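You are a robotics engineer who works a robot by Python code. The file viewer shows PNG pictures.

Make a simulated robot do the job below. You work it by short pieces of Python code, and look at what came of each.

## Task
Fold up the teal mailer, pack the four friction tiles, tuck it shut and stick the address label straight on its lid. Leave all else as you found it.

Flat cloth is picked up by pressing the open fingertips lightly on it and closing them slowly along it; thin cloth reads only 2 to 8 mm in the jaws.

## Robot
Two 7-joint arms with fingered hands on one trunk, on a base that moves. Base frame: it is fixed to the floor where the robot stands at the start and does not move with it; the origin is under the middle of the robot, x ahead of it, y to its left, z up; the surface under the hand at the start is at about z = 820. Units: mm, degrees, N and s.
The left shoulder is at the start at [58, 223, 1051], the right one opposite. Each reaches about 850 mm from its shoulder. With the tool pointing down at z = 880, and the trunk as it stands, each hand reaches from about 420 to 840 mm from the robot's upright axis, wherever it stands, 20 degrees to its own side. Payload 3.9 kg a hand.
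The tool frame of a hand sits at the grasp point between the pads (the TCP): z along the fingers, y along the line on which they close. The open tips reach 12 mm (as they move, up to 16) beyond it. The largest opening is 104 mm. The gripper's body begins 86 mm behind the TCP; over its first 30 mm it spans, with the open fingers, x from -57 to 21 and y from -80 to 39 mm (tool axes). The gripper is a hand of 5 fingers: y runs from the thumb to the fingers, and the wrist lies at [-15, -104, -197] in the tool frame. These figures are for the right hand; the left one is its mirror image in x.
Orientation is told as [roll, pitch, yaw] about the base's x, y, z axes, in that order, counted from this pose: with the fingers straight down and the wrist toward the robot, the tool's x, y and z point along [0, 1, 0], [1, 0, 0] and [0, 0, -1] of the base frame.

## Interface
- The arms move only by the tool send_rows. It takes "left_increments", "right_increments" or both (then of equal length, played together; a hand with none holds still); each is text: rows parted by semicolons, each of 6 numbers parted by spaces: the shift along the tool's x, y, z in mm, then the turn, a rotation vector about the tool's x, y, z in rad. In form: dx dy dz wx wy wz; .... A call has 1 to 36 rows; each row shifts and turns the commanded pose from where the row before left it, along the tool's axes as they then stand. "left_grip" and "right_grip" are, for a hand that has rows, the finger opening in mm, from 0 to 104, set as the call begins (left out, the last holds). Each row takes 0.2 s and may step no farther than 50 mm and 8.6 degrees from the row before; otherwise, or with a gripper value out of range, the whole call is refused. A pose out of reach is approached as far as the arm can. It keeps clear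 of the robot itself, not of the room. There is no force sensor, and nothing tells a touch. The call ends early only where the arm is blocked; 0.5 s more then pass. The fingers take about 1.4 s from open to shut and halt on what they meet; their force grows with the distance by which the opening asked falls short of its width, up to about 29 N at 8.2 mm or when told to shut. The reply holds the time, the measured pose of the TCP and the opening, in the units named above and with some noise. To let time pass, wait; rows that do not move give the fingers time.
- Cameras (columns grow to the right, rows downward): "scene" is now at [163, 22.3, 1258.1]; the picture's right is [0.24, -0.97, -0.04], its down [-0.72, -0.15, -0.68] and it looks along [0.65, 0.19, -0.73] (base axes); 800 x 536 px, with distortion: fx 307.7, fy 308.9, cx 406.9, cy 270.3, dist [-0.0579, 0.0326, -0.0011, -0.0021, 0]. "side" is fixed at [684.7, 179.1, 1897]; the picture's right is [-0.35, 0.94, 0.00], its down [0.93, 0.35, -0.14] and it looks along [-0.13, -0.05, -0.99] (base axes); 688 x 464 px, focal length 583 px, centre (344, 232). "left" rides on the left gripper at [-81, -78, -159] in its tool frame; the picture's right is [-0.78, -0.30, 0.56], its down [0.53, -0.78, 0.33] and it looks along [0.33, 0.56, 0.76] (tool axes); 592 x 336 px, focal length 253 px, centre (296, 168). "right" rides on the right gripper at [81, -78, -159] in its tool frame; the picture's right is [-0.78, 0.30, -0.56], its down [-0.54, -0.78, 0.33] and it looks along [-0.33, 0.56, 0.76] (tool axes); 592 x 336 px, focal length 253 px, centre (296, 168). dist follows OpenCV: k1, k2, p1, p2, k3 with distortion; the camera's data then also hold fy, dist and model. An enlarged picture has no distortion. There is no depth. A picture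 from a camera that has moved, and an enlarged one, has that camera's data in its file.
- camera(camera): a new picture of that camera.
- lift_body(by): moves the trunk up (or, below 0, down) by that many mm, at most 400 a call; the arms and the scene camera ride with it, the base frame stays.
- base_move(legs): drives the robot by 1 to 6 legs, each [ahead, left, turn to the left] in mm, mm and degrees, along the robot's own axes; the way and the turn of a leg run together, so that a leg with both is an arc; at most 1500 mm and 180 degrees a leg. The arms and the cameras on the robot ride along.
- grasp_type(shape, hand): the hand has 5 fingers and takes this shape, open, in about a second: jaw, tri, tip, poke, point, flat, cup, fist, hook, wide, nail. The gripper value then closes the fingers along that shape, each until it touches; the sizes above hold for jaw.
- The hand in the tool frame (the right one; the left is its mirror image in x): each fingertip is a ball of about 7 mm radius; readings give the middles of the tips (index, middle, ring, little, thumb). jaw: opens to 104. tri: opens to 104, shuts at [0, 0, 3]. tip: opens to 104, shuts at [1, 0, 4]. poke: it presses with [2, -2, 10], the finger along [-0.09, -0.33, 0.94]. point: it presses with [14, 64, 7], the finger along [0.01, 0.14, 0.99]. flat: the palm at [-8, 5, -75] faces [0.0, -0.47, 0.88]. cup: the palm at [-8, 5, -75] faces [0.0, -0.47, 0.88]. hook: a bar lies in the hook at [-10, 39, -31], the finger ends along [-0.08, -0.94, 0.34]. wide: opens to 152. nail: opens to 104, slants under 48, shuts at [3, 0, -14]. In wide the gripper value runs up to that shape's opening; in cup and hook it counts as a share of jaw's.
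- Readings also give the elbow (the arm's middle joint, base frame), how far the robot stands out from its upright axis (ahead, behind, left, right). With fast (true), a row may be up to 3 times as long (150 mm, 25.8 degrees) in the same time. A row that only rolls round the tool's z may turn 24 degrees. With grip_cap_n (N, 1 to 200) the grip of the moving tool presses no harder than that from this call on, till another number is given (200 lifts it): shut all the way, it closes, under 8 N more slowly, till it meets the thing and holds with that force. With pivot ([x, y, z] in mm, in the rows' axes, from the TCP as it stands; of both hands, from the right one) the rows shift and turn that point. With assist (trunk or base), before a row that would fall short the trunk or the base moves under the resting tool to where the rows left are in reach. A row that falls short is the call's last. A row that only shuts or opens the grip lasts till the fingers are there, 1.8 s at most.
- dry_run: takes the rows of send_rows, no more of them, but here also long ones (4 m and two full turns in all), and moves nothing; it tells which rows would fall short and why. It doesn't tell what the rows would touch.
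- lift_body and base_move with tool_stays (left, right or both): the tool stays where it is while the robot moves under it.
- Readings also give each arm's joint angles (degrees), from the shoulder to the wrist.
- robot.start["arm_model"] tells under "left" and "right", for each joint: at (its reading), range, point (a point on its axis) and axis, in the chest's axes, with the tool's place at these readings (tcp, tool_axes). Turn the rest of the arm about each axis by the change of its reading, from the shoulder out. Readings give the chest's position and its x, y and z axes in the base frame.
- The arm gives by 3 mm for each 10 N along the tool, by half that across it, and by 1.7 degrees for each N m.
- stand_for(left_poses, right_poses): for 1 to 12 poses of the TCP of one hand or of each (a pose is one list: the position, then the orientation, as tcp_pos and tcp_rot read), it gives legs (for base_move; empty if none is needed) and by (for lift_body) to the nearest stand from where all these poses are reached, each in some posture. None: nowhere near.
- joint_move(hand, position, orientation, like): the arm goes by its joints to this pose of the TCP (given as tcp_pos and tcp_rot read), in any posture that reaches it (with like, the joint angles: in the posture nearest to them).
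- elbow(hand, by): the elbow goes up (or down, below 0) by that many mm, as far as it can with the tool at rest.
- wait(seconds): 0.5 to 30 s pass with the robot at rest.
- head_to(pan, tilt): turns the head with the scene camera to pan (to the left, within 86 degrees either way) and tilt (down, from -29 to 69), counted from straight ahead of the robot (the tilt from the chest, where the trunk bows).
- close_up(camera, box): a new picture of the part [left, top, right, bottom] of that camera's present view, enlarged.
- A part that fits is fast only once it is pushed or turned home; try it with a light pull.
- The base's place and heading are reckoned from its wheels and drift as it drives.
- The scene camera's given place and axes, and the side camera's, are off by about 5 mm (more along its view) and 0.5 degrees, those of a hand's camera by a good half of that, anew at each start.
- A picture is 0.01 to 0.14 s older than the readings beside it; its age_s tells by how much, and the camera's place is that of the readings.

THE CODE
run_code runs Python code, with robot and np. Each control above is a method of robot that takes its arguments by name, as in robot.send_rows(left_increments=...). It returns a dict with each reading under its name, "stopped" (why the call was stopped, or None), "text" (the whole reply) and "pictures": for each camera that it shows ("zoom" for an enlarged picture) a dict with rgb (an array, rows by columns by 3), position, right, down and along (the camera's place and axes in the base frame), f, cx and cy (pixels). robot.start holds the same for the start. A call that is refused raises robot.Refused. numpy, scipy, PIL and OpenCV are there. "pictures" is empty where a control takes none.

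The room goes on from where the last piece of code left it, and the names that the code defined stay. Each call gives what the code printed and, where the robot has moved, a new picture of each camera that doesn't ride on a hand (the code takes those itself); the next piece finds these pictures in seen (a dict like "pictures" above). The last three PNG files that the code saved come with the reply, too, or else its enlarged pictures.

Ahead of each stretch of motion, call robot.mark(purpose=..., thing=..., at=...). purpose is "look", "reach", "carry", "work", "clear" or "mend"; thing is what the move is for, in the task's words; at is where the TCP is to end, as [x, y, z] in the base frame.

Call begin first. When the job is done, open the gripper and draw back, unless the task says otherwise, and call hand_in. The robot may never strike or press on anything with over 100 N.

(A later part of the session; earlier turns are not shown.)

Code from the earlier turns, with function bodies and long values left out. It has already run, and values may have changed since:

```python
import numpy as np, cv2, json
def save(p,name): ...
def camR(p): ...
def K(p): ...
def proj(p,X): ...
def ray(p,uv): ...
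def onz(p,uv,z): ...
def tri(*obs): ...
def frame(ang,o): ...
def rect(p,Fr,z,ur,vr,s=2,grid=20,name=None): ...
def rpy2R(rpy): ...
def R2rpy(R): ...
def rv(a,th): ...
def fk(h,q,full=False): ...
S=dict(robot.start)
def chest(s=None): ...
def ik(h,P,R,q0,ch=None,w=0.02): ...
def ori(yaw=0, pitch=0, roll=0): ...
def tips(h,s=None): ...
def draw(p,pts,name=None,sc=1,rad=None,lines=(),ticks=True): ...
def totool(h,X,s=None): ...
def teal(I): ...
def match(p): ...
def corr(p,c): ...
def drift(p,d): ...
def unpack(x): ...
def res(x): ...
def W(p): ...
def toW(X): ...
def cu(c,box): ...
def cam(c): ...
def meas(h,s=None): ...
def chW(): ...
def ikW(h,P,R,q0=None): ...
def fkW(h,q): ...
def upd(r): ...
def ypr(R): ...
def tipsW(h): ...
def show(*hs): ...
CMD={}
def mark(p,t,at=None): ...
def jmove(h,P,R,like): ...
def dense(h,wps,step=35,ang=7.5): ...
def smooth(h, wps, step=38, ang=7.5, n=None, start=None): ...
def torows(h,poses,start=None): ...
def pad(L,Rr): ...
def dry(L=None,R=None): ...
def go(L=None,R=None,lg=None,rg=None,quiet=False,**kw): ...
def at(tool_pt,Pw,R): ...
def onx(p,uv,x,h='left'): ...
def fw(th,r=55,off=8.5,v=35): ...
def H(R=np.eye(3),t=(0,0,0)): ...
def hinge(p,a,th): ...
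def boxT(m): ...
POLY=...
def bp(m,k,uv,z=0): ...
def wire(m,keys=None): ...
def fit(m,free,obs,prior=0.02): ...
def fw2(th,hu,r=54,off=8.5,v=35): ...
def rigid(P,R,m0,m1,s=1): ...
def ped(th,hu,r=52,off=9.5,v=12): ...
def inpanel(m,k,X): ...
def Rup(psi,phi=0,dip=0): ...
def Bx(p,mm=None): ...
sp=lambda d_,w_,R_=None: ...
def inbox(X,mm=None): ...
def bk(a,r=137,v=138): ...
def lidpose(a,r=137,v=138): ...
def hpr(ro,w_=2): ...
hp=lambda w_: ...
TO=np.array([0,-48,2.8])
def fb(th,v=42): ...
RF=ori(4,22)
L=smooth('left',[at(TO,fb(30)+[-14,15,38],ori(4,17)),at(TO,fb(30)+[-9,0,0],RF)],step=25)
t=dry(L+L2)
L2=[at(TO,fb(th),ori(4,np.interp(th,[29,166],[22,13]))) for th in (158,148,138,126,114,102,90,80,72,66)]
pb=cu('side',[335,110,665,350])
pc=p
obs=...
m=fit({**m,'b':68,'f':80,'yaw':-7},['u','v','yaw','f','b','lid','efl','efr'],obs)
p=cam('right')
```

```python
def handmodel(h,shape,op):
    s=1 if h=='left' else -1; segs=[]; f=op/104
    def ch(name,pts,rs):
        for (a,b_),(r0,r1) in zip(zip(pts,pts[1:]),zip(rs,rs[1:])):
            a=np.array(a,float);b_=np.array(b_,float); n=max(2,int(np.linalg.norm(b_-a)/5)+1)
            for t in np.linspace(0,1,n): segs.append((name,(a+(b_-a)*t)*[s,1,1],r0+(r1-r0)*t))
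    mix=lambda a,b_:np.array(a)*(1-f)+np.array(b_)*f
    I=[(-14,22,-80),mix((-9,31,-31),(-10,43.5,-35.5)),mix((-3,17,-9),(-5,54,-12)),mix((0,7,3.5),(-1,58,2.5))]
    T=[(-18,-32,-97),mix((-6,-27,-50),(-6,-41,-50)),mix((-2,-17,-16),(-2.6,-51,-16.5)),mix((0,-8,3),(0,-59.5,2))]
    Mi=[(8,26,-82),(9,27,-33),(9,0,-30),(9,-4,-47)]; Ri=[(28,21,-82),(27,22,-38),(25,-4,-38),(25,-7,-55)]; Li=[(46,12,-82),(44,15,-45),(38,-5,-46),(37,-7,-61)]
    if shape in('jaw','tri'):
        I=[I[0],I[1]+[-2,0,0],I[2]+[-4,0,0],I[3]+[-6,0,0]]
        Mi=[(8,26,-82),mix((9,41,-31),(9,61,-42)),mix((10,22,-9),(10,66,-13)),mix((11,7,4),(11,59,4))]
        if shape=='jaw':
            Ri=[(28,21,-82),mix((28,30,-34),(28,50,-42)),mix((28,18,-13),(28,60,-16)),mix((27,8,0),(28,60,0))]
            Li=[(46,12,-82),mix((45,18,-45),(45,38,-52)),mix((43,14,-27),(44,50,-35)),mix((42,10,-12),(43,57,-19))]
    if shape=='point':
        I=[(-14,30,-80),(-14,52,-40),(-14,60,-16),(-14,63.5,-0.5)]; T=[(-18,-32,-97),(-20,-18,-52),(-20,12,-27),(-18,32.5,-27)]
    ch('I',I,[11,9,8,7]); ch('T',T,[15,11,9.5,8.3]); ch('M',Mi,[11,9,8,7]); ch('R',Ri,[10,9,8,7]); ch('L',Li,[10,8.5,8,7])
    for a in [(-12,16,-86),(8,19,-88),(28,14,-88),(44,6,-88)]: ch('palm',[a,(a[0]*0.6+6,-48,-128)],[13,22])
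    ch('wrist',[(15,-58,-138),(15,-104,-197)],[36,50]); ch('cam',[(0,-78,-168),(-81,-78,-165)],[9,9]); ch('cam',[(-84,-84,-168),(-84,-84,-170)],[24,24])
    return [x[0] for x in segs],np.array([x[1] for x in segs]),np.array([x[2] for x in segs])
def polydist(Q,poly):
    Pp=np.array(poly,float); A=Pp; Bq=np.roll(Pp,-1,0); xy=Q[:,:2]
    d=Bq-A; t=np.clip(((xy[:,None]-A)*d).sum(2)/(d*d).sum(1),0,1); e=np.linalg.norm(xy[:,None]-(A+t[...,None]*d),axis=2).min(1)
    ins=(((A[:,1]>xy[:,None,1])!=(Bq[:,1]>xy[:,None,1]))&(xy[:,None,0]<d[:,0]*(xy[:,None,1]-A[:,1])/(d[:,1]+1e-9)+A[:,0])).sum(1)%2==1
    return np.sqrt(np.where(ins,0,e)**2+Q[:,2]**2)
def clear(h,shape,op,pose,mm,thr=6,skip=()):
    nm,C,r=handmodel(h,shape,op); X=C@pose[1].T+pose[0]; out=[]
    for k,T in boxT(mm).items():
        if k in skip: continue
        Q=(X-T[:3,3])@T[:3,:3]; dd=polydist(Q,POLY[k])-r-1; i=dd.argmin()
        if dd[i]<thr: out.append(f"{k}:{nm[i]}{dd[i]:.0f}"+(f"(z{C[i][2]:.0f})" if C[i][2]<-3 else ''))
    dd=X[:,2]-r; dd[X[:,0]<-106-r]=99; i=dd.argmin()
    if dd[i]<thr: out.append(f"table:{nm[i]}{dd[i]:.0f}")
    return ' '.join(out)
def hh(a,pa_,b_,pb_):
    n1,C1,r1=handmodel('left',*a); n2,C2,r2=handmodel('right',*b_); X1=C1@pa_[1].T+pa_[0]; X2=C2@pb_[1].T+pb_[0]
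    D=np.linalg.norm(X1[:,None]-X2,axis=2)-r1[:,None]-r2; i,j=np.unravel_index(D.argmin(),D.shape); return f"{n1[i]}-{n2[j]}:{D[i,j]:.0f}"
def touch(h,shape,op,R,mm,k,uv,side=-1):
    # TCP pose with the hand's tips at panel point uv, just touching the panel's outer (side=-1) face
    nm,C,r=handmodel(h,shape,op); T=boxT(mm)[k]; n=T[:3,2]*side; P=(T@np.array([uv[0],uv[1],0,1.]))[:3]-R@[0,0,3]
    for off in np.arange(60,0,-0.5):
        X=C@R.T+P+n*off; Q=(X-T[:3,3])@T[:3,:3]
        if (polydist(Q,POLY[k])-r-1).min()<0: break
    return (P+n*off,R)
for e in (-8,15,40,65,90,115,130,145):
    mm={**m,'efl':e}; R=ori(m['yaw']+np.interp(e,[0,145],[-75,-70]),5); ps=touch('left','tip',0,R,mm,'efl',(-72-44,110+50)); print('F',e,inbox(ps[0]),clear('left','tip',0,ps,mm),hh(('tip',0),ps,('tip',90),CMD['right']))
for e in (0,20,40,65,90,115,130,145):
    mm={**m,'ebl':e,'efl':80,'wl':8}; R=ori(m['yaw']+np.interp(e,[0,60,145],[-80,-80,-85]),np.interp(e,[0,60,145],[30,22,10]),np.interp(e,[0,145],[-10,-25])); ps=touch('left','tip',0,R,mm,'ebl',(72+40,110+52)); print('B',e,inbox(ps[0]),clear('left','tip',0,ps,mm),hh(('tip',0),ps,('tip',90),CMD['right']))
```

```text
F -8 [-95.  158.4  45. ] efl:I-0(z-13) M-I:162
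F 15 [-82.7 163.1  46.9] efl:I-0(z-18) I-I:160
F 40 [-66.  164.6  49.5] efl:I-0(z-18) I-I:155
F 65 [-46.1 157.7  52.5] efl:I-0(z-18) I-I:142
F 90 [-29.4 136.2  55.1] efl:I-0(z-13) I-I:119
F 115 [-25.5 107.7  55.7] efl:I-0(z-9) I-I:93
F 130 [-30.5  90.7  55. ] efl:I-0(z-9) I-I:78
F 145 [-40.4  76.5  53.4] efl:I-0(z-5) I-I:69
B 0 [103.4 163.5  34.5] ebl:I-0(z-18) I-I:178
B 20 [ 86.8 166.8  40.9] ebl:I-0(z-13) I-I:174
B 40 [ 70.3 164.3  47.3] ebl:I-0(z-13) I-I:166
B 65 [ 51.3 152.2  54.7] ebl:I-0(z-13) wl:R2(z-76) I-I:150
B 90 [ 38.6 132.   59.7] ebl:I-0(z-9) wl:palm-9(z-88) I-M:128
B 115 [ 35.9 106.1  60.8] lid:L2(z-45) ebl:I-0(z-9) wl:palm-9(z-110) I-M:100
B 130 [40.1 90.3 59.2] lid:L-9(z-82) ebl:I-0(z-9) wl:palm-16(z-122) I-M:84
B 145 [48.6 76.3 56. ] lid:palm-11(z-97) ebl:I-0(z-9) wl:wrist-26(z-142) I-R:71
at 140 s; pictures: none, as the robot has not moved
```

```python
def earF(h,e,mm,al=42,out=50):
    s=1 if h=='left' else -1; k='ef'+h[0]; R=ori(mm['yaw']+s*np.interp(e,[0,145],[-75,-72]),np.interp(e,[0,145],[8,14]))
    return touch(h,'tip',0,R,{**mm,k:e},k,(-72-al,s*(110+out)))
def earB(h,e,mm,al=38,out=50):
    s=1 if h=='left' else -1; k='eb'+h[0]; R=ori(mm['yaw']+s*np.interp(e,[0,60,145],[-80,-80,-85]),np.interp(e,[0,60,145],[26,20,14]),s*np.interp(e,[0,60,145],[-3,6,14]))
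    return touch(h,'tip',0,R,{**mm,k:e},k,(72+al,s*(110+out)))
for e in (-15,0,20,40,65,90,115,130,145):
    mm={**m,'efl':80,'wl':8}; ps=earB('left',e,mm); print('B',e,inbox(ps[0]),clear('left','tip',0,ps,{**mm,'ebl':max(e,0)},12),hh(('tip',0),ps,('tip',90),CMD['right']),ikW('left',*ps)[1].round(1))
for e in (-25,-8,15,40,65,90,115,130,145):
    mm={**m,'wl':8}; ps=earF('left',e,mm); print('F',e,inbox(ps[0]),clear('left','tip',0,ps,{**mm,'efl':max(e,-8)},12),hh(('tip',0),ps,('tip',90),CMD['right']),ikW('left',*ps)[1].round(1))
```

```text
B -15 [122.  152.6  25.2] wl:I2(z-80) table:T11 I-R:171 13.0
B 0 [106.1 161.3  31.3] ebl:I-0(z-22) wl:I4(z-51) I-R:173 4.3
B 20 [ 93.1 167.4  36.3] ebl:I-0(z-22) wl:M8(z-60) I-I:173 0.1
B 40 [ 76.  168.   42.8] ebl:I-0(z-22) I-I:167 0.1
B 65 [ 53.7 157.   51.4] ebl:I-0(z-18) wl:L12(z-45) I-I:150 0.0
B 90 [ 38.4 133.8  57.2] ebl:I-0(z-13) I-M:125 0.0
B 115 [ 35.7 105.5  58.2] ebl:I-0(z-9) I-M:95 0.0
B 130 [41.  88.9 56.1] ebl:I-0(z-9) I-M:78 0.0
B 145 [48.9 76.6 53.1] ebl:I-0 I-M:66 0.0
F -25 [-110.2  150.6   40.6] efl:M8(z-32) M-I:164 0.0
F -8 [-95.2 158.5  42.9] efl:I-0(z-9) M-I:164 0.0
F 15 [-82.5 163.3  44.9] efl:I-0(z-18) I-I:162 0.0
F 40 [-65.  164.2  47.6] efl:I-0(z-18) I-I:157 0.1
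F 65 [-44.9 155.7  50.7] efl:I-0(z-18) I-I:144 0.1
F 90 [-29.2 134.6  53.1] efl:I-0(z-13) I-I:122 0.1
F 115 [-25.7 107.2  53.6] efl:I-0(z-9) I-I:97 0.0
F 130 [-30.6  90.8  52.9] efl:I-0(z-9) I-I:84 0.2
F 145 [-40.2  76.9  51.4] efl:I-0(z-5) I-I:76 0.0
at 140 s; pictures: none, as the robot has not moved
```

```python
def earB(h,e,mm,al=38,out=50):
    s=1 if h=='left' else -1; k='eb'+h[0]; R=ori(mm['yaw']+s*np.interp(e,[0,60,145],[-66,-74,-84]),np.interp(e,[0,60,145],[26,20,14]),s*np.interp(e,[0,60,145],[-3,6,14]))
    return touch(h,'tip',0,R,{**mm,k:e},k,(72+al,s*(110+out)))
P,R=CMD['left']; st=earF('left',-24,m)
L=smooth('left',[(P+[-3,5,42],ori(-5,17)),(st[0]+[5,0,62],ori(-68,10)),st],step=36)
L2=[earF('left',e,m) for e in (-10,5,20,35,50,65,80,95,110,122,133,141,145,145,138,122,104,86,70)]
t=dry(L+L2); print(len(L),t.split('\n')[0])
for ps in L: print(clear('left','tip',20,ps,m,10),end='|')
if t.startswith('every'):
    mark('work','fold the front left ear in',L2[-1][0]); go(L+L2,lg=0); show('right'); print(S['left_fingertips'])
    pb=cu('side',[335,110,665,350]); draw(pb,[],'a.png',sc=1.7,lines=wire({**m,'efl':80},['base','f','efl','efr','l3','r3']))
    p=cam('left'); draw(p,tips('left')[0],'b.png',sc=1.5,rad=7,lines=wire({**m,'efl':80},['f','efl']))
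```

```text
13 every row is in reach
f:T6|||||||||||efl:I9|efl:M7(z-32)|left P[-14.2 166.   53.4] ypr[-81.1  11.1   0.2] open 0.0 q[ 96  56 -85  95 124 -58 -53] err[-1.   0.4  2.1] [-0.2 -0.2 -0. ]
    tips I [-17.6 169.3  50.9] M [ -7.4 180.2 100. ] R [  7.2 187.2 106.6] L [ 17.5 190.7 112.4] T [ -6.8 166.3  53.1]
right P[ 16.1 -50.5  12.3] ypr[86.1  0.9 -0.3] open 86.3 q[ 109   31 -108   85  127  -48  -48] err[2.6 0.5 7.3] [ 0.9 -0.4 -0.4]
    tips I [17.7 -0.1  8.1] M [ 24.6 -54.7  60.2] R [ 41.2 -61.3  66.9] L [ 52.4 -63.4  73.6] T [   9.1 -106.6   10.2]
[[-2.9, -4.2, 1.7], [9.1, -3.8, -48.2], [24.6, -7.1, -55.5], [35.4, -7.8, -61.5], [7.4, 0.7, 0.5]]
at 151 s; pictures: scene, side, a.png, b.png
```

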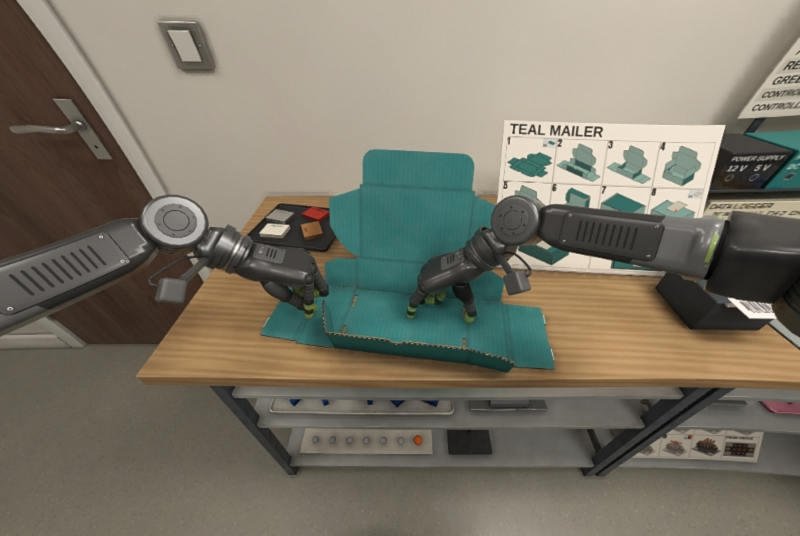

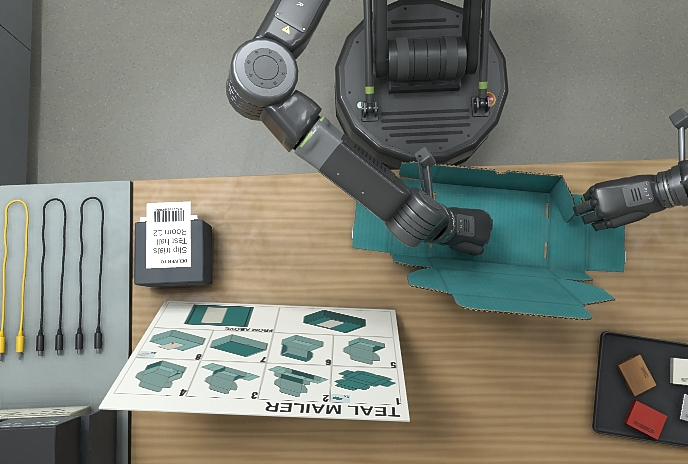

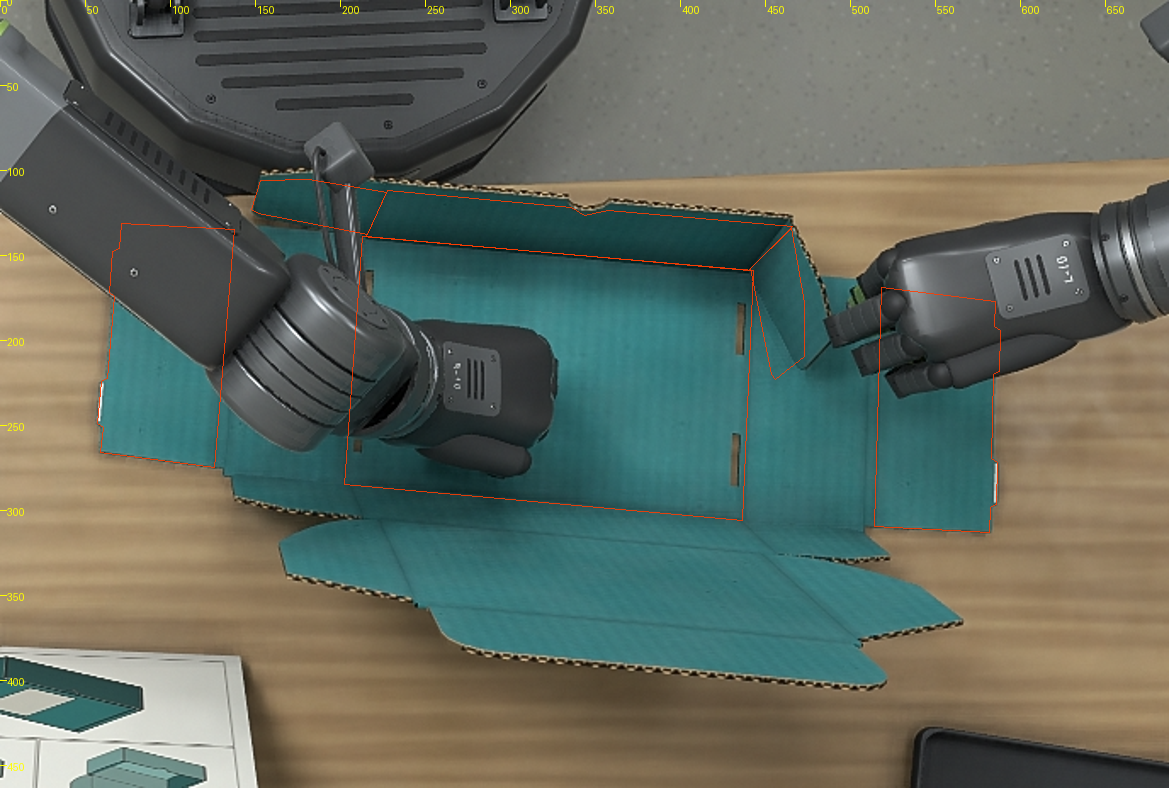

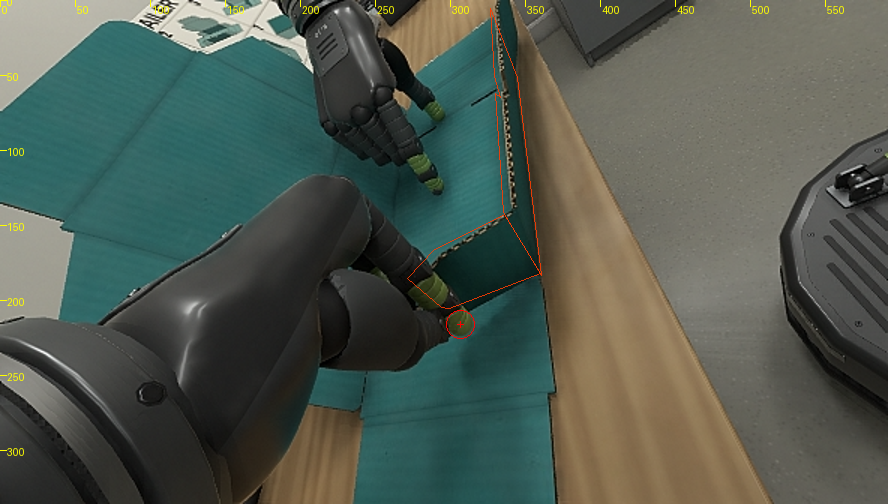

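```python
def earF(h,e,mm,al=42,out=50,ex=7):
    s=1 if h=='left' else -1; k='ef'+h[0]; R=ori(mm['yaw']+s*np.interp(e,[0,145],[-75,-72]),np.interp(e,[0,145],[8,16]))
    P,R=touch(h,'tip',0,R,{**mm,k:e},k,(-72-al,s*(110+out))); return (P+boxT({**mm,k:e})[k][:3,2]*ex*np.clip((e+20)/60,0,1),R)
m.update(f=77)
L2=[earF('left',e,m) for e in (78,95,110,124,136,145,150,150,150)]
mark('work','fold the front left ear in',L2[-1][0]); go(L2); print(S['left_fingertips'])
pb=cu('side',[440,140,620,260]); draw(pb,[],'a.png',sc=1.5,lines=wire({**m,'efl':145},['f','efl']))
p=cam('right'); draw(p,tips('left')[[0,4]],'b.png',sc=1.5,rad=7,lines=wire({**m,'efl':145},['f','efl']))
p=cam('left'); draw(p,tips('left')[0],'c.png',sc=1.5,rad=7,lines=wire({**m,'efl':145},['f','efl']))
```

```text
left P[-39.   85.7  51. ] ypr[-79.5  16.    0. ] open 0.0 q[ 95  52 -87 104 119 -45 -41] err[-1.6  0.6 -0.1] [ 0. -0. -0.]
    tips I [-42.5  88.7  48.2] M [-33.1 103.6  95. ] R [-18.9 112.  102.4] L [ -8.7 116.2 108. ] T [-31.6  86.3  50.7]
[[-2.9, -4.2, 1.7], [9.1, -3.7, -46.8], [24.6, -7.1, -55.5], [35.4, -7.8, -61.5], [7.4, 0.7, 0.5]]
at 154 s; pictures: scene, side, a.png, b.png, c.png
```

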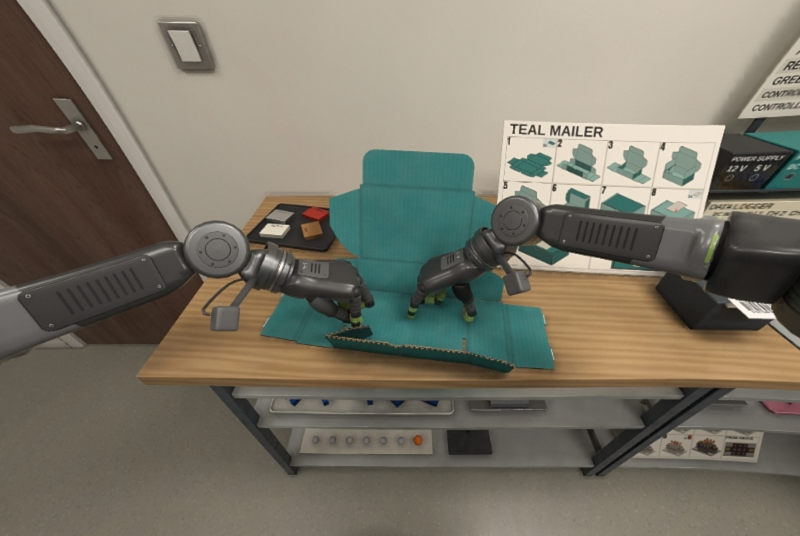

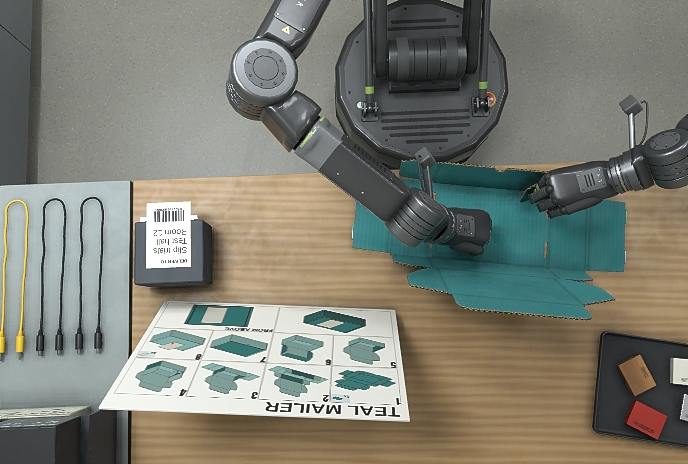

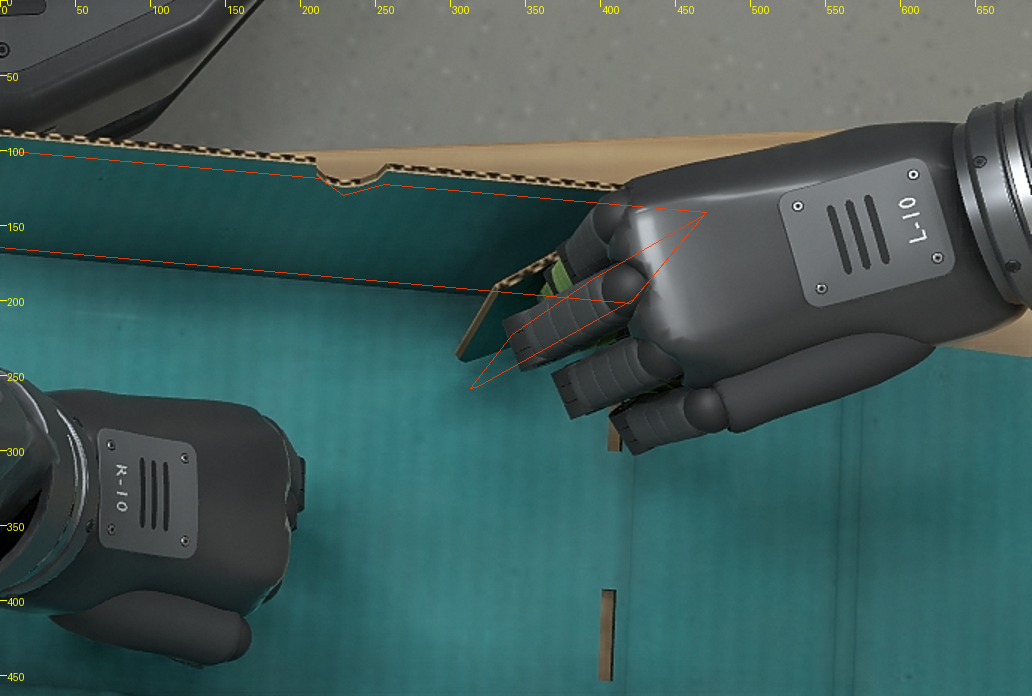

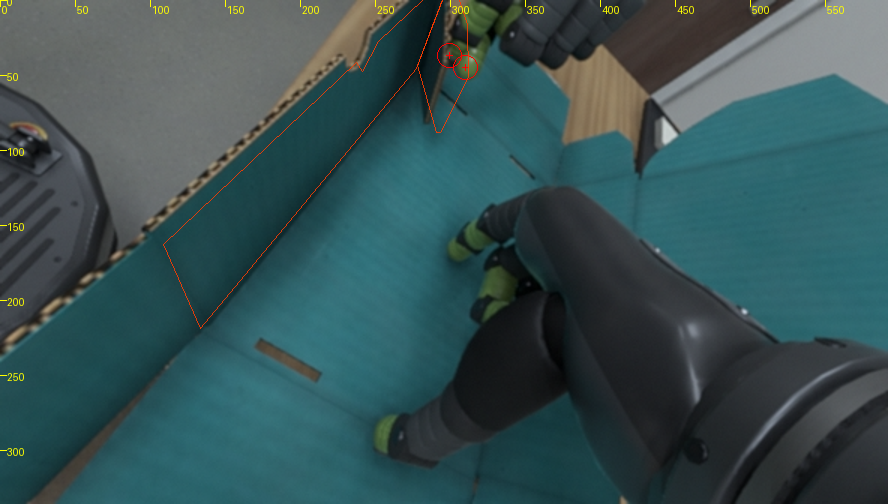

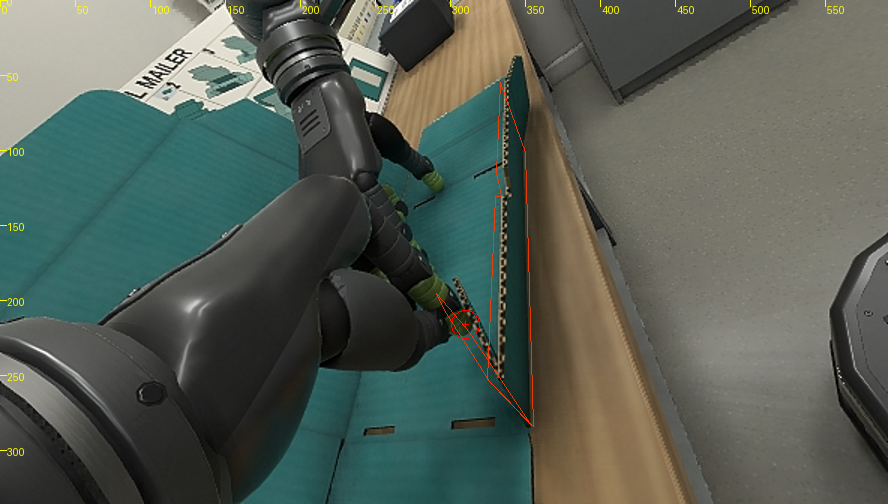

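```python
L2=[earF('left',e,m) for e in (156,158,158,150,135,118,100,82,66)]
m.update(efl=82,wl=8)
st=earB('left',-20,m,ex=0) if False else earB('left',-18,m)
Rb=st[1]
L3=smooth('left',[(Bx([10,200,52]),ori(m['yaw']-68,20)),(Bx([95,208,40]),Rb),(st[0]+[0,8,3],Rb)],start=L2[-1],step=30)
t=dry(L2+L3); print(len(L3),t.split('\n')[0])
for ps in L3: print(clear('left','tip',0,ps,m,10),end='|')
if t.startswith('every'):
    mark('work','fold the front left ear in',L2[-1][0]); go(L2,quiet=True)
    mark('reach','back left ear',L3[-1][0]); go(L3)
    pb=cu('side',[335,110,665,350]); draw(pb,[],'a.png',sc=1.7,lines=wire(m,['base','f','efl','efr','b','ebl']))
    pa=cu('scene',[260,200,460,370]); draw(pa,tips('left')[[0,4]],'b.png',sc=1.4,lines=wire(m,['f','efl','ebl','b']),rad=7)
```

```text
9 every row is in reach
||||||||wl:I7(z-80) table:T8|left P[161.1 144.5  24.1] ypr[-73.5  26.   -3.4] open 0.0 q[ 89  24 -76  32 139 -71 -80] err[-0.8  0.1  1.6] [-0.1  0.3 -0.2]
    tips I [157.3 146.6  20.9] M [165.7 170.4  64. ] R [179.2 181.2  69.5] L [189.1 187.2  74. ] T [168.4 145.6  23.6]
at 162 s; pictures: scene, side, a.png, b.png
```

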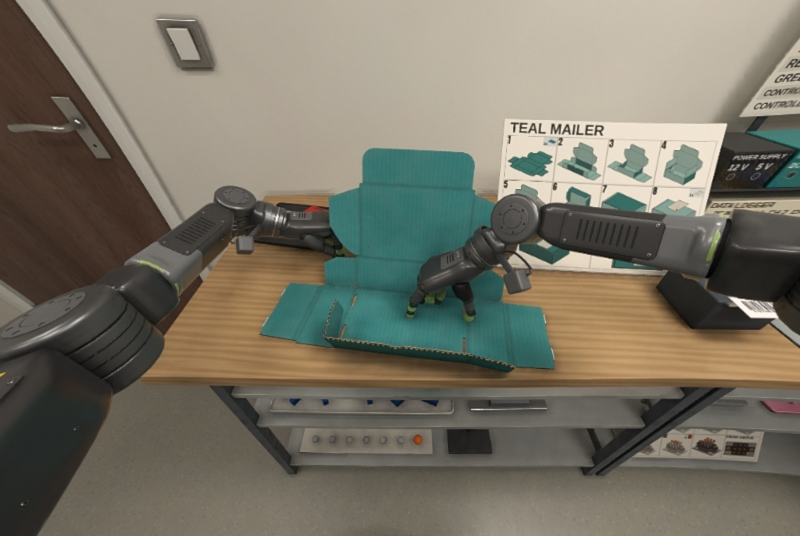

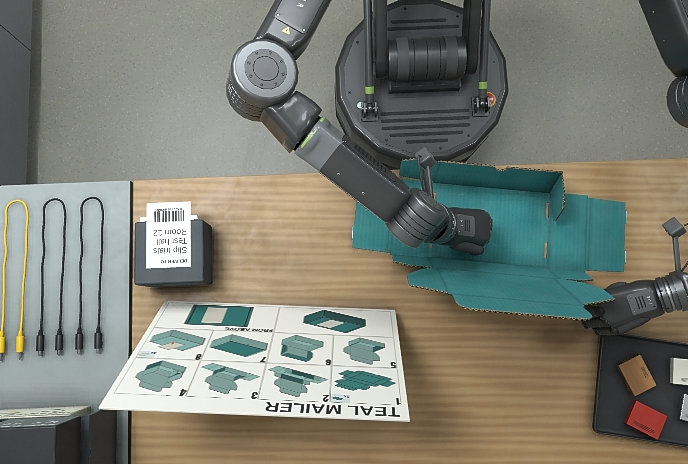

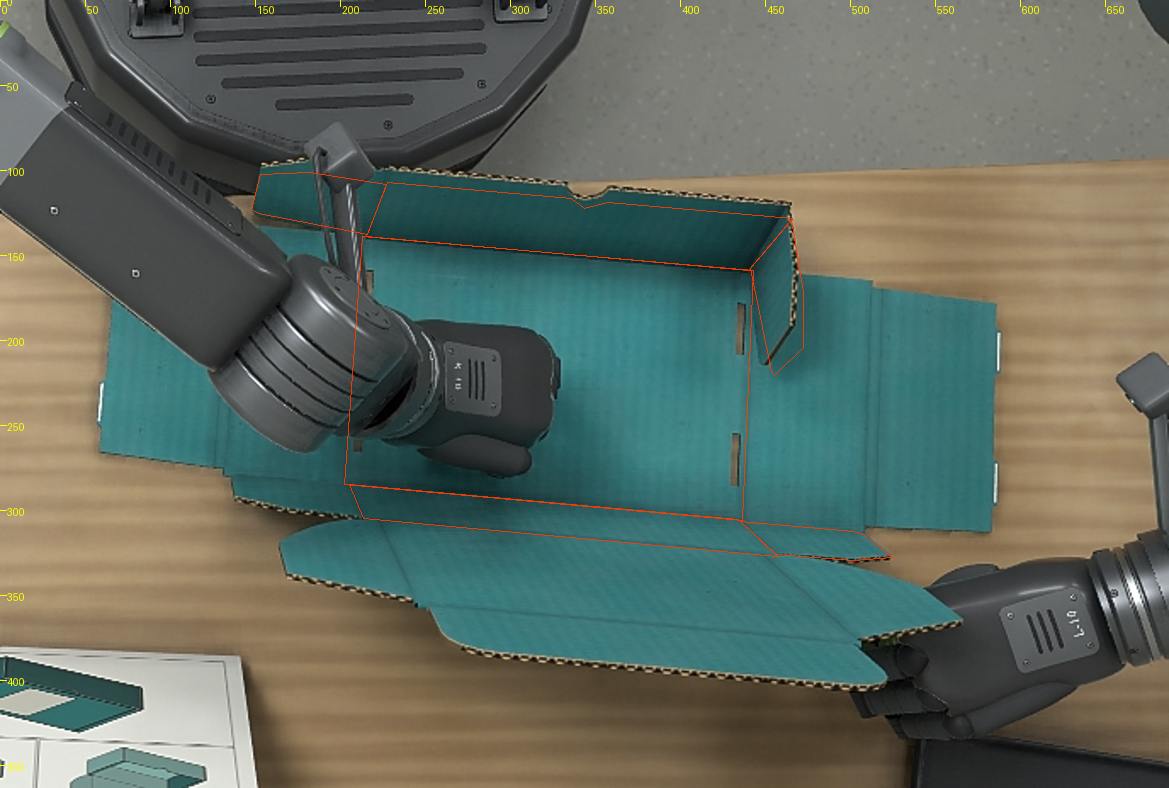

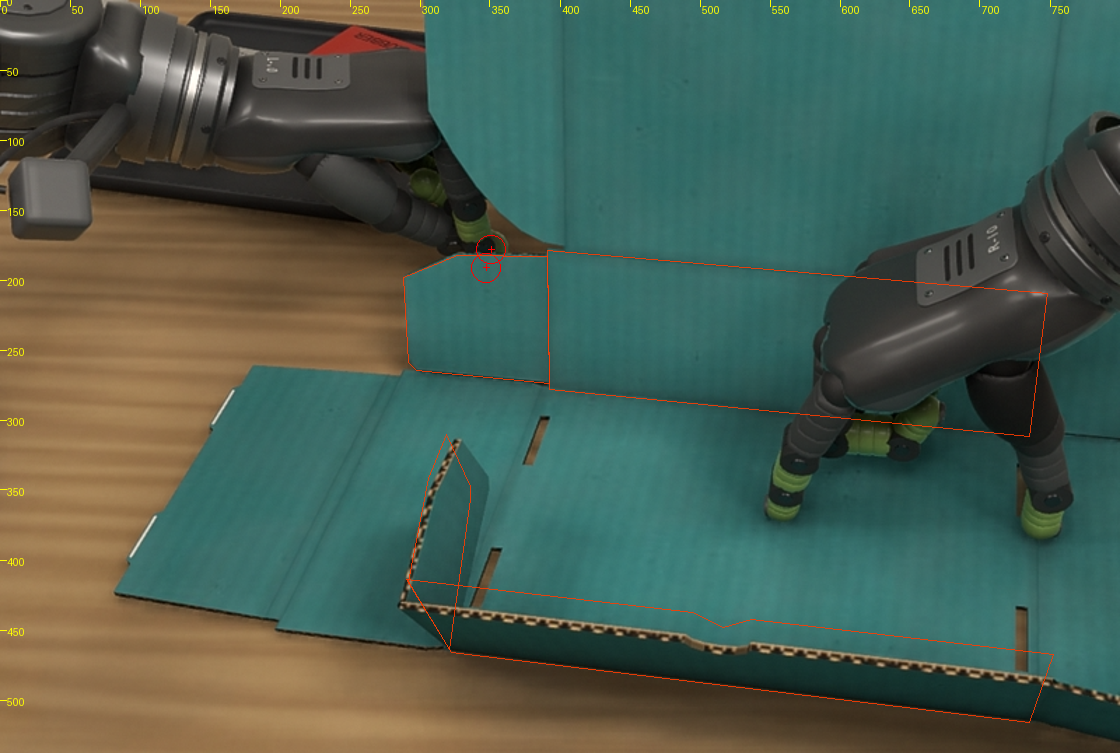

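```python
m.update(f=69,efl=86)
def earB(h,e,mm,al=38,out=50,ex=7):
    s=1 if h=='left' else -1; k='eb'+h[0]; R=ori(mm['yaw']+s*np.interp(e,[0,60,145],[-66,-74,-84]),np.interp(e,[0,60,145],[30,24,16]),s*np.interp(e,[0,60,145],[-3,6,14]))
    out=np.interp(e,[0,60,110],[out+6,out+4,out]); al=np.interp(e,[0,60],[al-4,al])
    P,R=touch(h,'tip',0,R,{**mm,k:e},k,(72+al,s*(110+out))); return (P+boxT({**mm,k:e})[k][:3,2]*ex*np.clip((e+10)/70,0,1),R)
es=(0,12,25,38,52,66,80,94,108,122,134,144,152,156,156,156)
L=[earB('left',e,m) for e in es]
for e,ps in zip(es,L): print(e,inbox(ps[0]),clear('left','tip',0,ps,{**m,'ebl':e},8,skip=('ebl',)),hh(('tip',0),ps,('tip',90),CMD['right']))
L=[((CMD['left'][0]+L[0][0])/2+[0,5,0],L[0][1])]+L
t=dry(L); print(t.split('\n')[0])
```

```text
0 [102.9 167.4  28. ]  I-I:180
12 [ 92.2 170.1  33. ]  I-I:178
25 [ 80.3 170.2  38.5]  I-I:173
38 [ 68.3 167.1  44. ]  I-I:166
52 [ 55.7 159.3  49.9]  I-I:156
66 [ 46.  148.8  54.2]  I-M:143
80 [ 39.4 135.8  56.7]  I-M:129
94 [ 36.3 121.3  57.9]  I-M:113
108 [ 37.  106.3  57.6]  I-M:97
122 [41.1 91.5 56.1]  I-M:82
134 [47.4 80.3 53.7]  I-M:71
144 [53.6 73.2 51.3]  I-M:65
152 [59.6 68.5 49. ]  I-M:62
156 [62.4 66.7 47.9] lid:L7(z-45) I-R:61
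156 [62.4 66.7 47.9] lid:L7(z-45) I-R:61
156 [62.4 66.7 47.9] lid:L7(z-45) I-R:61
every row is in reach
at 164 s; pictures: scene, side
```

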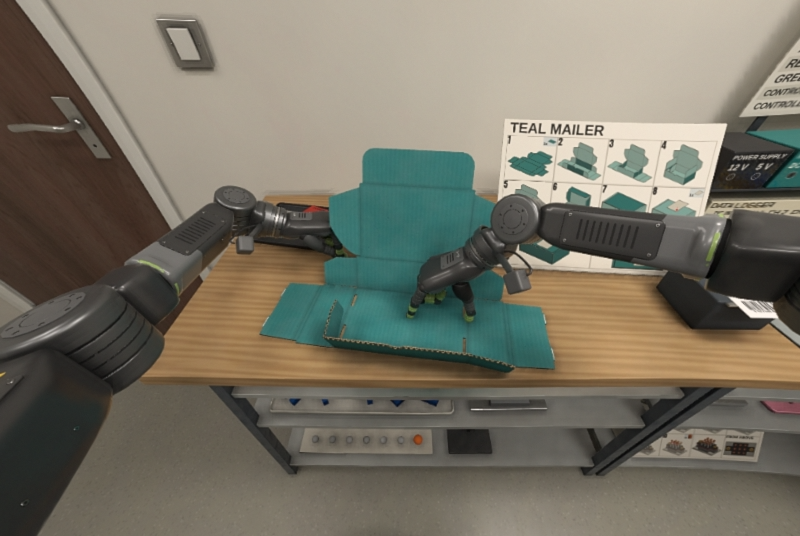

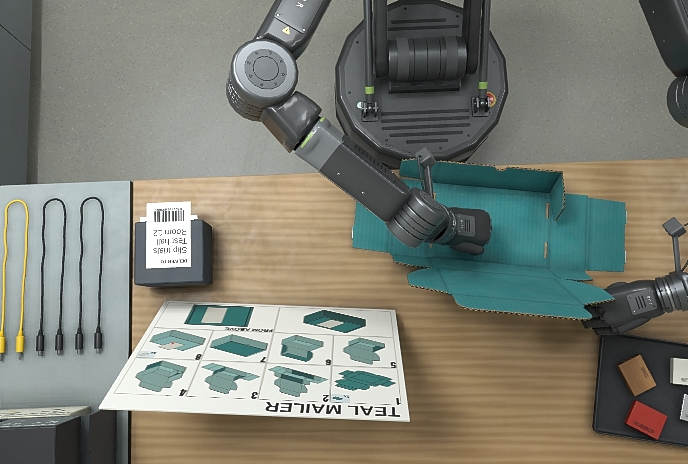

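```python
mark('work','fold the back left ear in',L[-1][0]); go(L); print(S['left_fingertips'])
pb=cu('side',[440,170,640,330]); draw(pb,[],'a.png',sc=1.5,lines=wire({**m,'ebl':156},['b','ebl','lid']))
p=cam('right'); draw(p,tips('left')[[0,4]],'b.png',sc=1.5,rad=7,lines=wire({**m,'ebl':156},['b','ebl']))
pa=cu('scene',[300,220,450,340]); draw(pa,[],'c.png',sc=1.3,lines=wire({**m,'ebl':156},['ebl','b']))
```

```text
left P[77.  68.5 47.6] ypr[-91.5  16.   13.5] open 0.0 q[ 90  36 -79  77 121 -54 -67] err[-1.1  1.2 -0.3] [ 0.   0.5 -0.1]
    tips I [74.6 74.3 44.3] M [75.  85.3 93.7] R [ 89.2  90.6 102.3] L [ 97.7  94.3 110.9] T [83.5 66.9 49.3]
[[-2.8, -6.4, 1.0], [9.1, -3.4, -48.1], [25.0, -6.4, -54.4], [35.4, -7.8, -61.5], [6.7, 1.9, 0.4]]
at 169 s; pictures: scene, side, a.png, b.png, c.png
```

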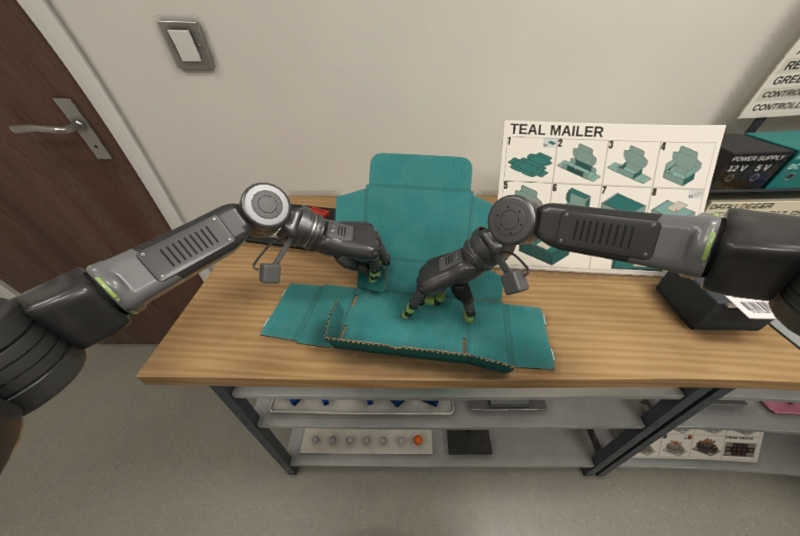

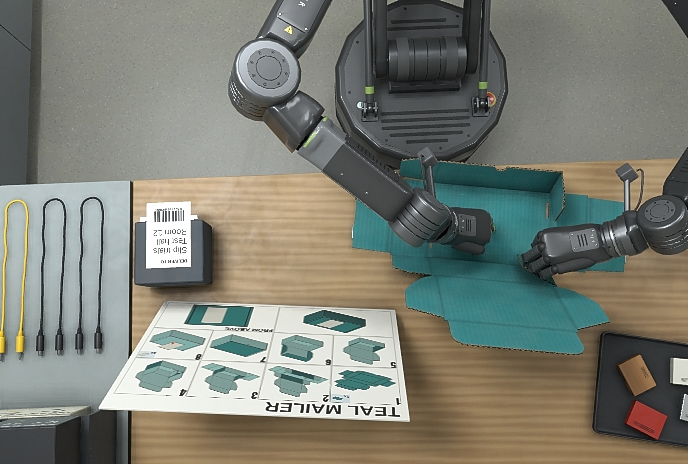

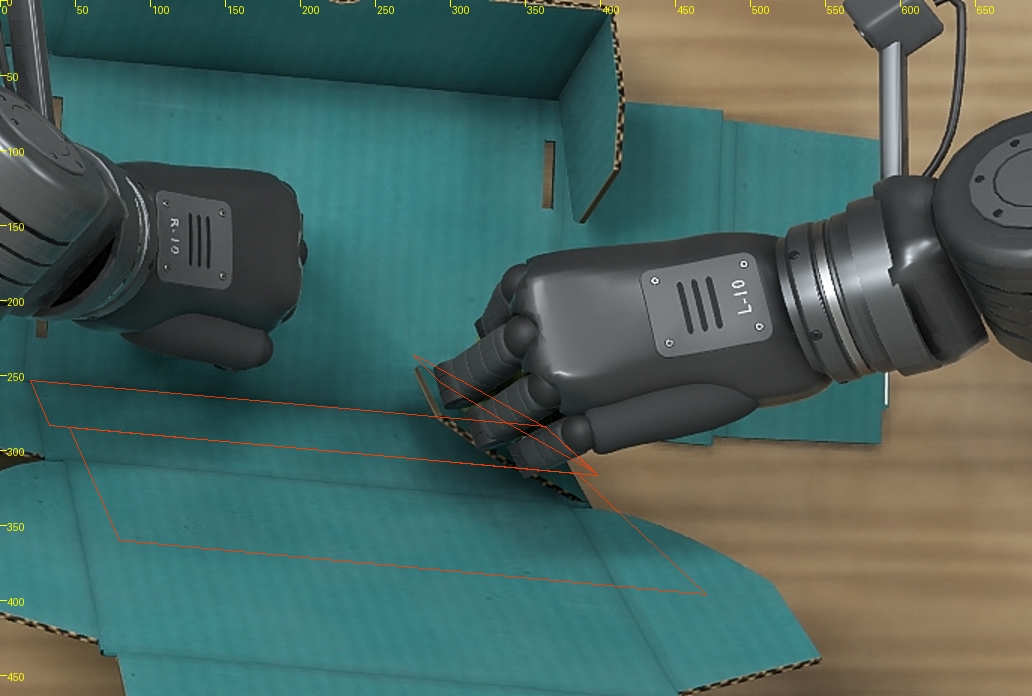

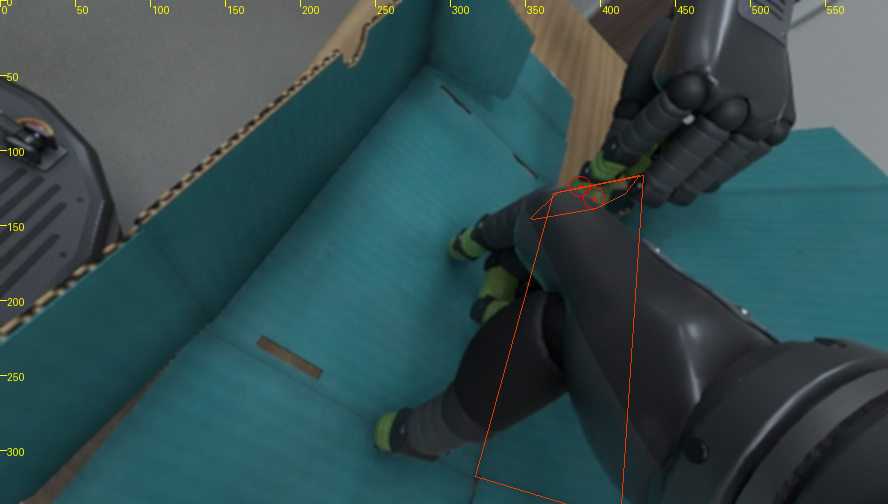

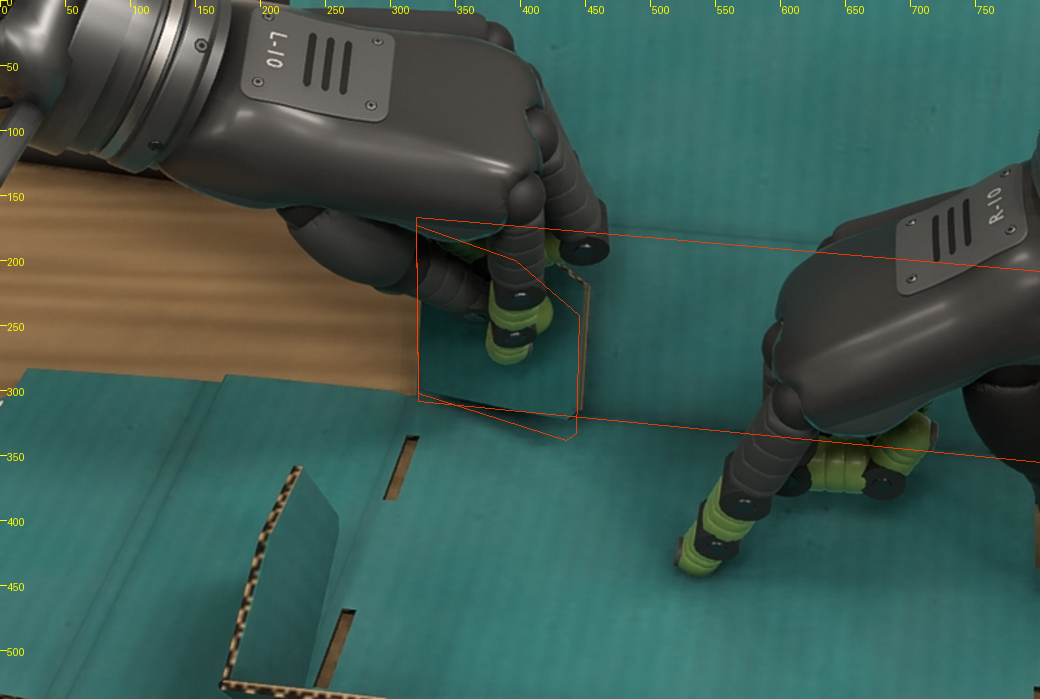

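```python
mm={**m,'b':60}
L=[earB('left',e,{**m,'b':b_}) for e,b_ in ((150,69),(136,67),(120,65),(104,63),(88,62),(72,62))]
mark('work','fold the back left ear in',L[-1][0]); go(L,quiet=True)
m.update(b=60,ebl=86)
RhL=ori(m['yaw']-52,0); hl=lambda w_: (Bx([0,40,w_]),RhL)
L=smooth('left',[(Bx([38,152,100]),None),(Bx([8,70,108]),ori(m['yaw']-56,3)),hl(70),hl(24)],step=30)+[hl(15),hl(9),hl(5)]
Rr=smooth('right',[(CMD['right'][0]+[0,0,35],None),(Bx([10,-150,75]),ori(m['yaw']+80,12)),(Bx([45,-215,55]),ori(m['yaw']+68,26))],step=30)
L,Rr=pad(L,Rr)
for a,b_ in zip(L,Rr): print(clear('left','tip',90,a,m,6),'/',clear('right','tip',60,b_,m,6),'/',hh(('tip',90),a,('tip',60),b_))
t=dry(L,Rr); print(t.split('\n')[0])
pb=cu('side',[335,140,665,380]); draw(pb,[],'a.png',sc=1.7,lines=wire(m,['base','f','efl','efr','b','ebl','ebr','lid']))
```

```text
/  / I-M:123
 /  / I-I:127
 /  / I-I:136
 /  / I-I:148
 /  / I-I:154
 /  / I-I:158
 /  / I-I:165
 /  / I-I:170
 /  / I-I:170
 /  / I-I:172
base:T3 table:T5 /  / I-I:173
base:T-3 table:T-1 /  / I-I:174
base:T-7 table:T-5 /  / I-I:174
every row is in reach
at 172 s; pictures: scene, side, a.png
```

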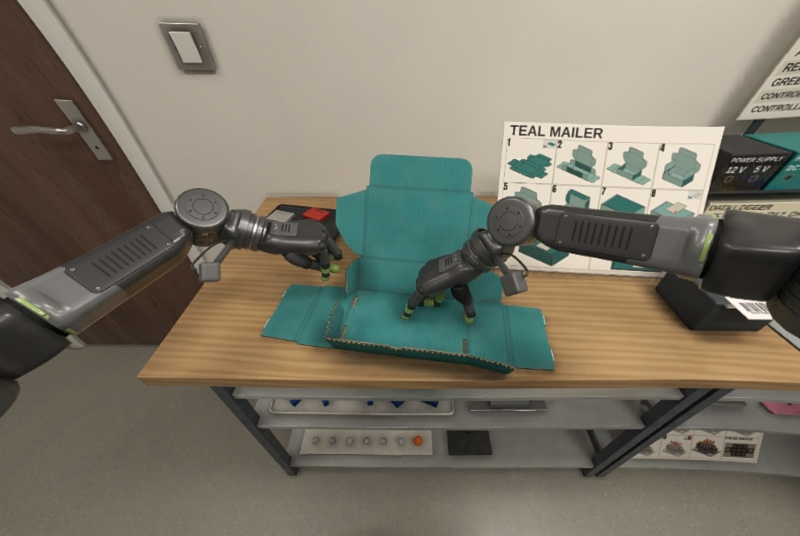

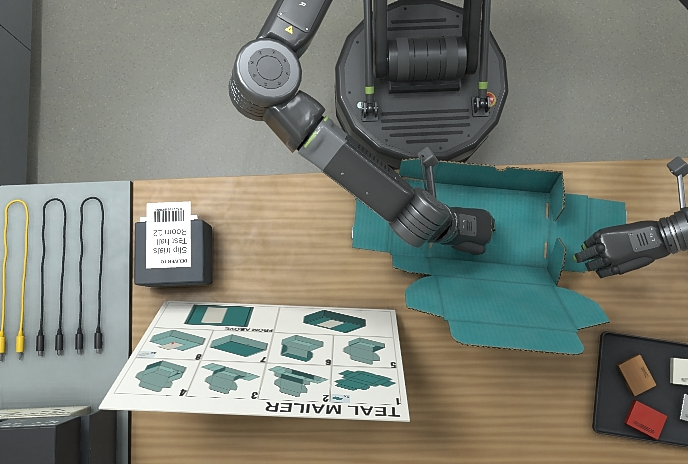

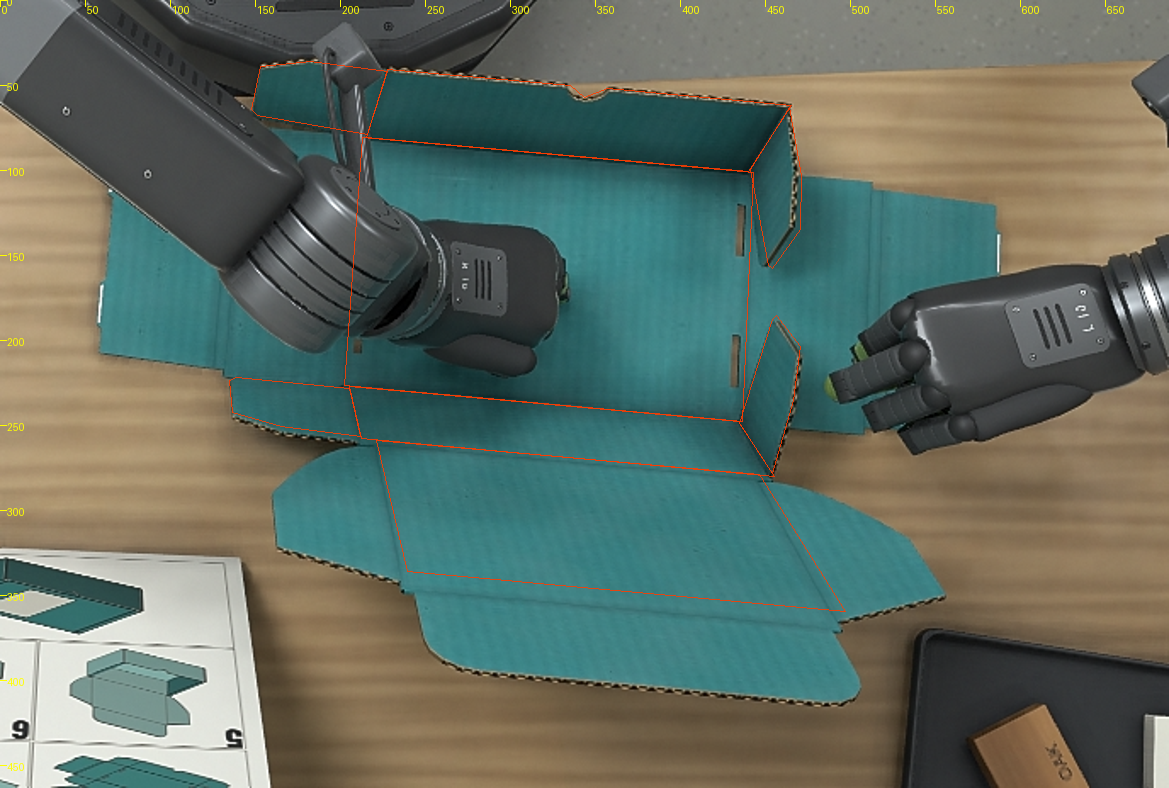

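```python
m.update(b=56)
mark('reach','hold the mailer down',L[-1][0]); go(L,Rr,lg=104,rg=2); print(S['left_fingertips'],S['right_fingertips'])
es=(-8,0,12,25,38,52,66,80,94,108,122,134,144,152,157)
R2=[earB('right',e,m,ex=3) for e in es]
for e,ps in zip(es,R2): print(e,inbox(ps[0]),clear('right','tip',0,ps,{**m,'ebr':max(e,0)},8),hh(('tip',100),CMD['left'],('tip',0),ps),ikW('right',*ps)[1].round(1))
pb=cu('side',[335,140,665,380]); draw(pb,[],'a.png',sc=1.7,lines=wire(m,['base','f','efl','efr','b','ebl','ebr','lid']))
```

```text
left P[12.1 47.9  8.8] ypr[-59.5  -0.    0.1] open 97.2 q[ 104   36 -100   97   92  -45    1] err[-0.6 -1.2  3.8] [ 0.1 -0.1 -0. ]
    tips I [42.2 -2.7  6.6] M [18.1 56.  55.9] R [30.  66.5 64. ] L [38.9 72.9 70.3] T [-17.8  99.3   7.9]
right P[  22.9 -210.2   55.3] ypr[60.5 25.8 -0.1] open 0.0 q[ 102   66 -101   99  140  -32  -59] err[-1.1 -0.6  0.3] [-0.2  0.  -0. ]
    tips I [  21.9 -206.3   52.7] M [  18.3 -236.3   98.5] R [  29.3 -249.8  104.6] L [  36.9 -258.3  109.1] T [  23.6 -213.9   50.7]
[[0.3, 58.8, 2.2], [9.4, -4.0, -47.1], [25.0, -7.0, -55.2], [35.9, -8.0, -61.4], [0.3, -59.5, 0.9]] [[2.8, 1.5, 3.6], [-8.9, -3.7, -49.8], [-25.1, -6.7, -58.0], [-36.0, -8.1, -63.6], [-2.4, -4.6, 2.9]]
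-8 [ 122.8 -162.5   10. ] ebr:I3(z-36) table:T-5 I-I:158 0.0
0 [ 117.1 -167.4   13.8] ebr:I-0(z-31) table:T-1 I-I:160 0.0
12 [ 107.8 -172.5   21.1] ebr:I-1(z-27) table:T6 I-I:161 0.0
25 [  95.4 -174.4   30.6] ebr:I-1(z-22) I-I:158 0.0
38 [  83.2 -172.5   39.8] ebr:I-1(z-22) I-I:153 0.0
52 [  70.6 -165.7   49.4] ebr:I-2(z-18) I-I:144 0.0
66 [  60.2 -154.7   57.1] ebr:I-3(z-13) I-I:132 0.0
80 [  52.9 -141.3   62. ] ebr:I-3(z-13) I-I:119 0.0
94 [  49.1 -125.3   64.6] ebr:I-3(z-13) I-I:103 0.0
108 [  49.3 -109.2   64.5] ebr:I-3(z-9) I-I:87 0.0
122 [ 52.5 -93.6  62.3] ebr:I-3(z-9) I-I:72 0.0
134 [ 57.2 -82.9  59.1] ebr:I-3 I-I:62 0.0
144 [ 62.4 -75.3  55.6] ebr:I-3 I-I:56 0.0
152 [ 67.1 -70.3  52.4] ebr:I-3 I-I:54 0.0
157 [ 70.5 -67.6  50.1] ebr:I-3 I-I:53 0.0
at 178 s; pictures: scene, side, a.png
```

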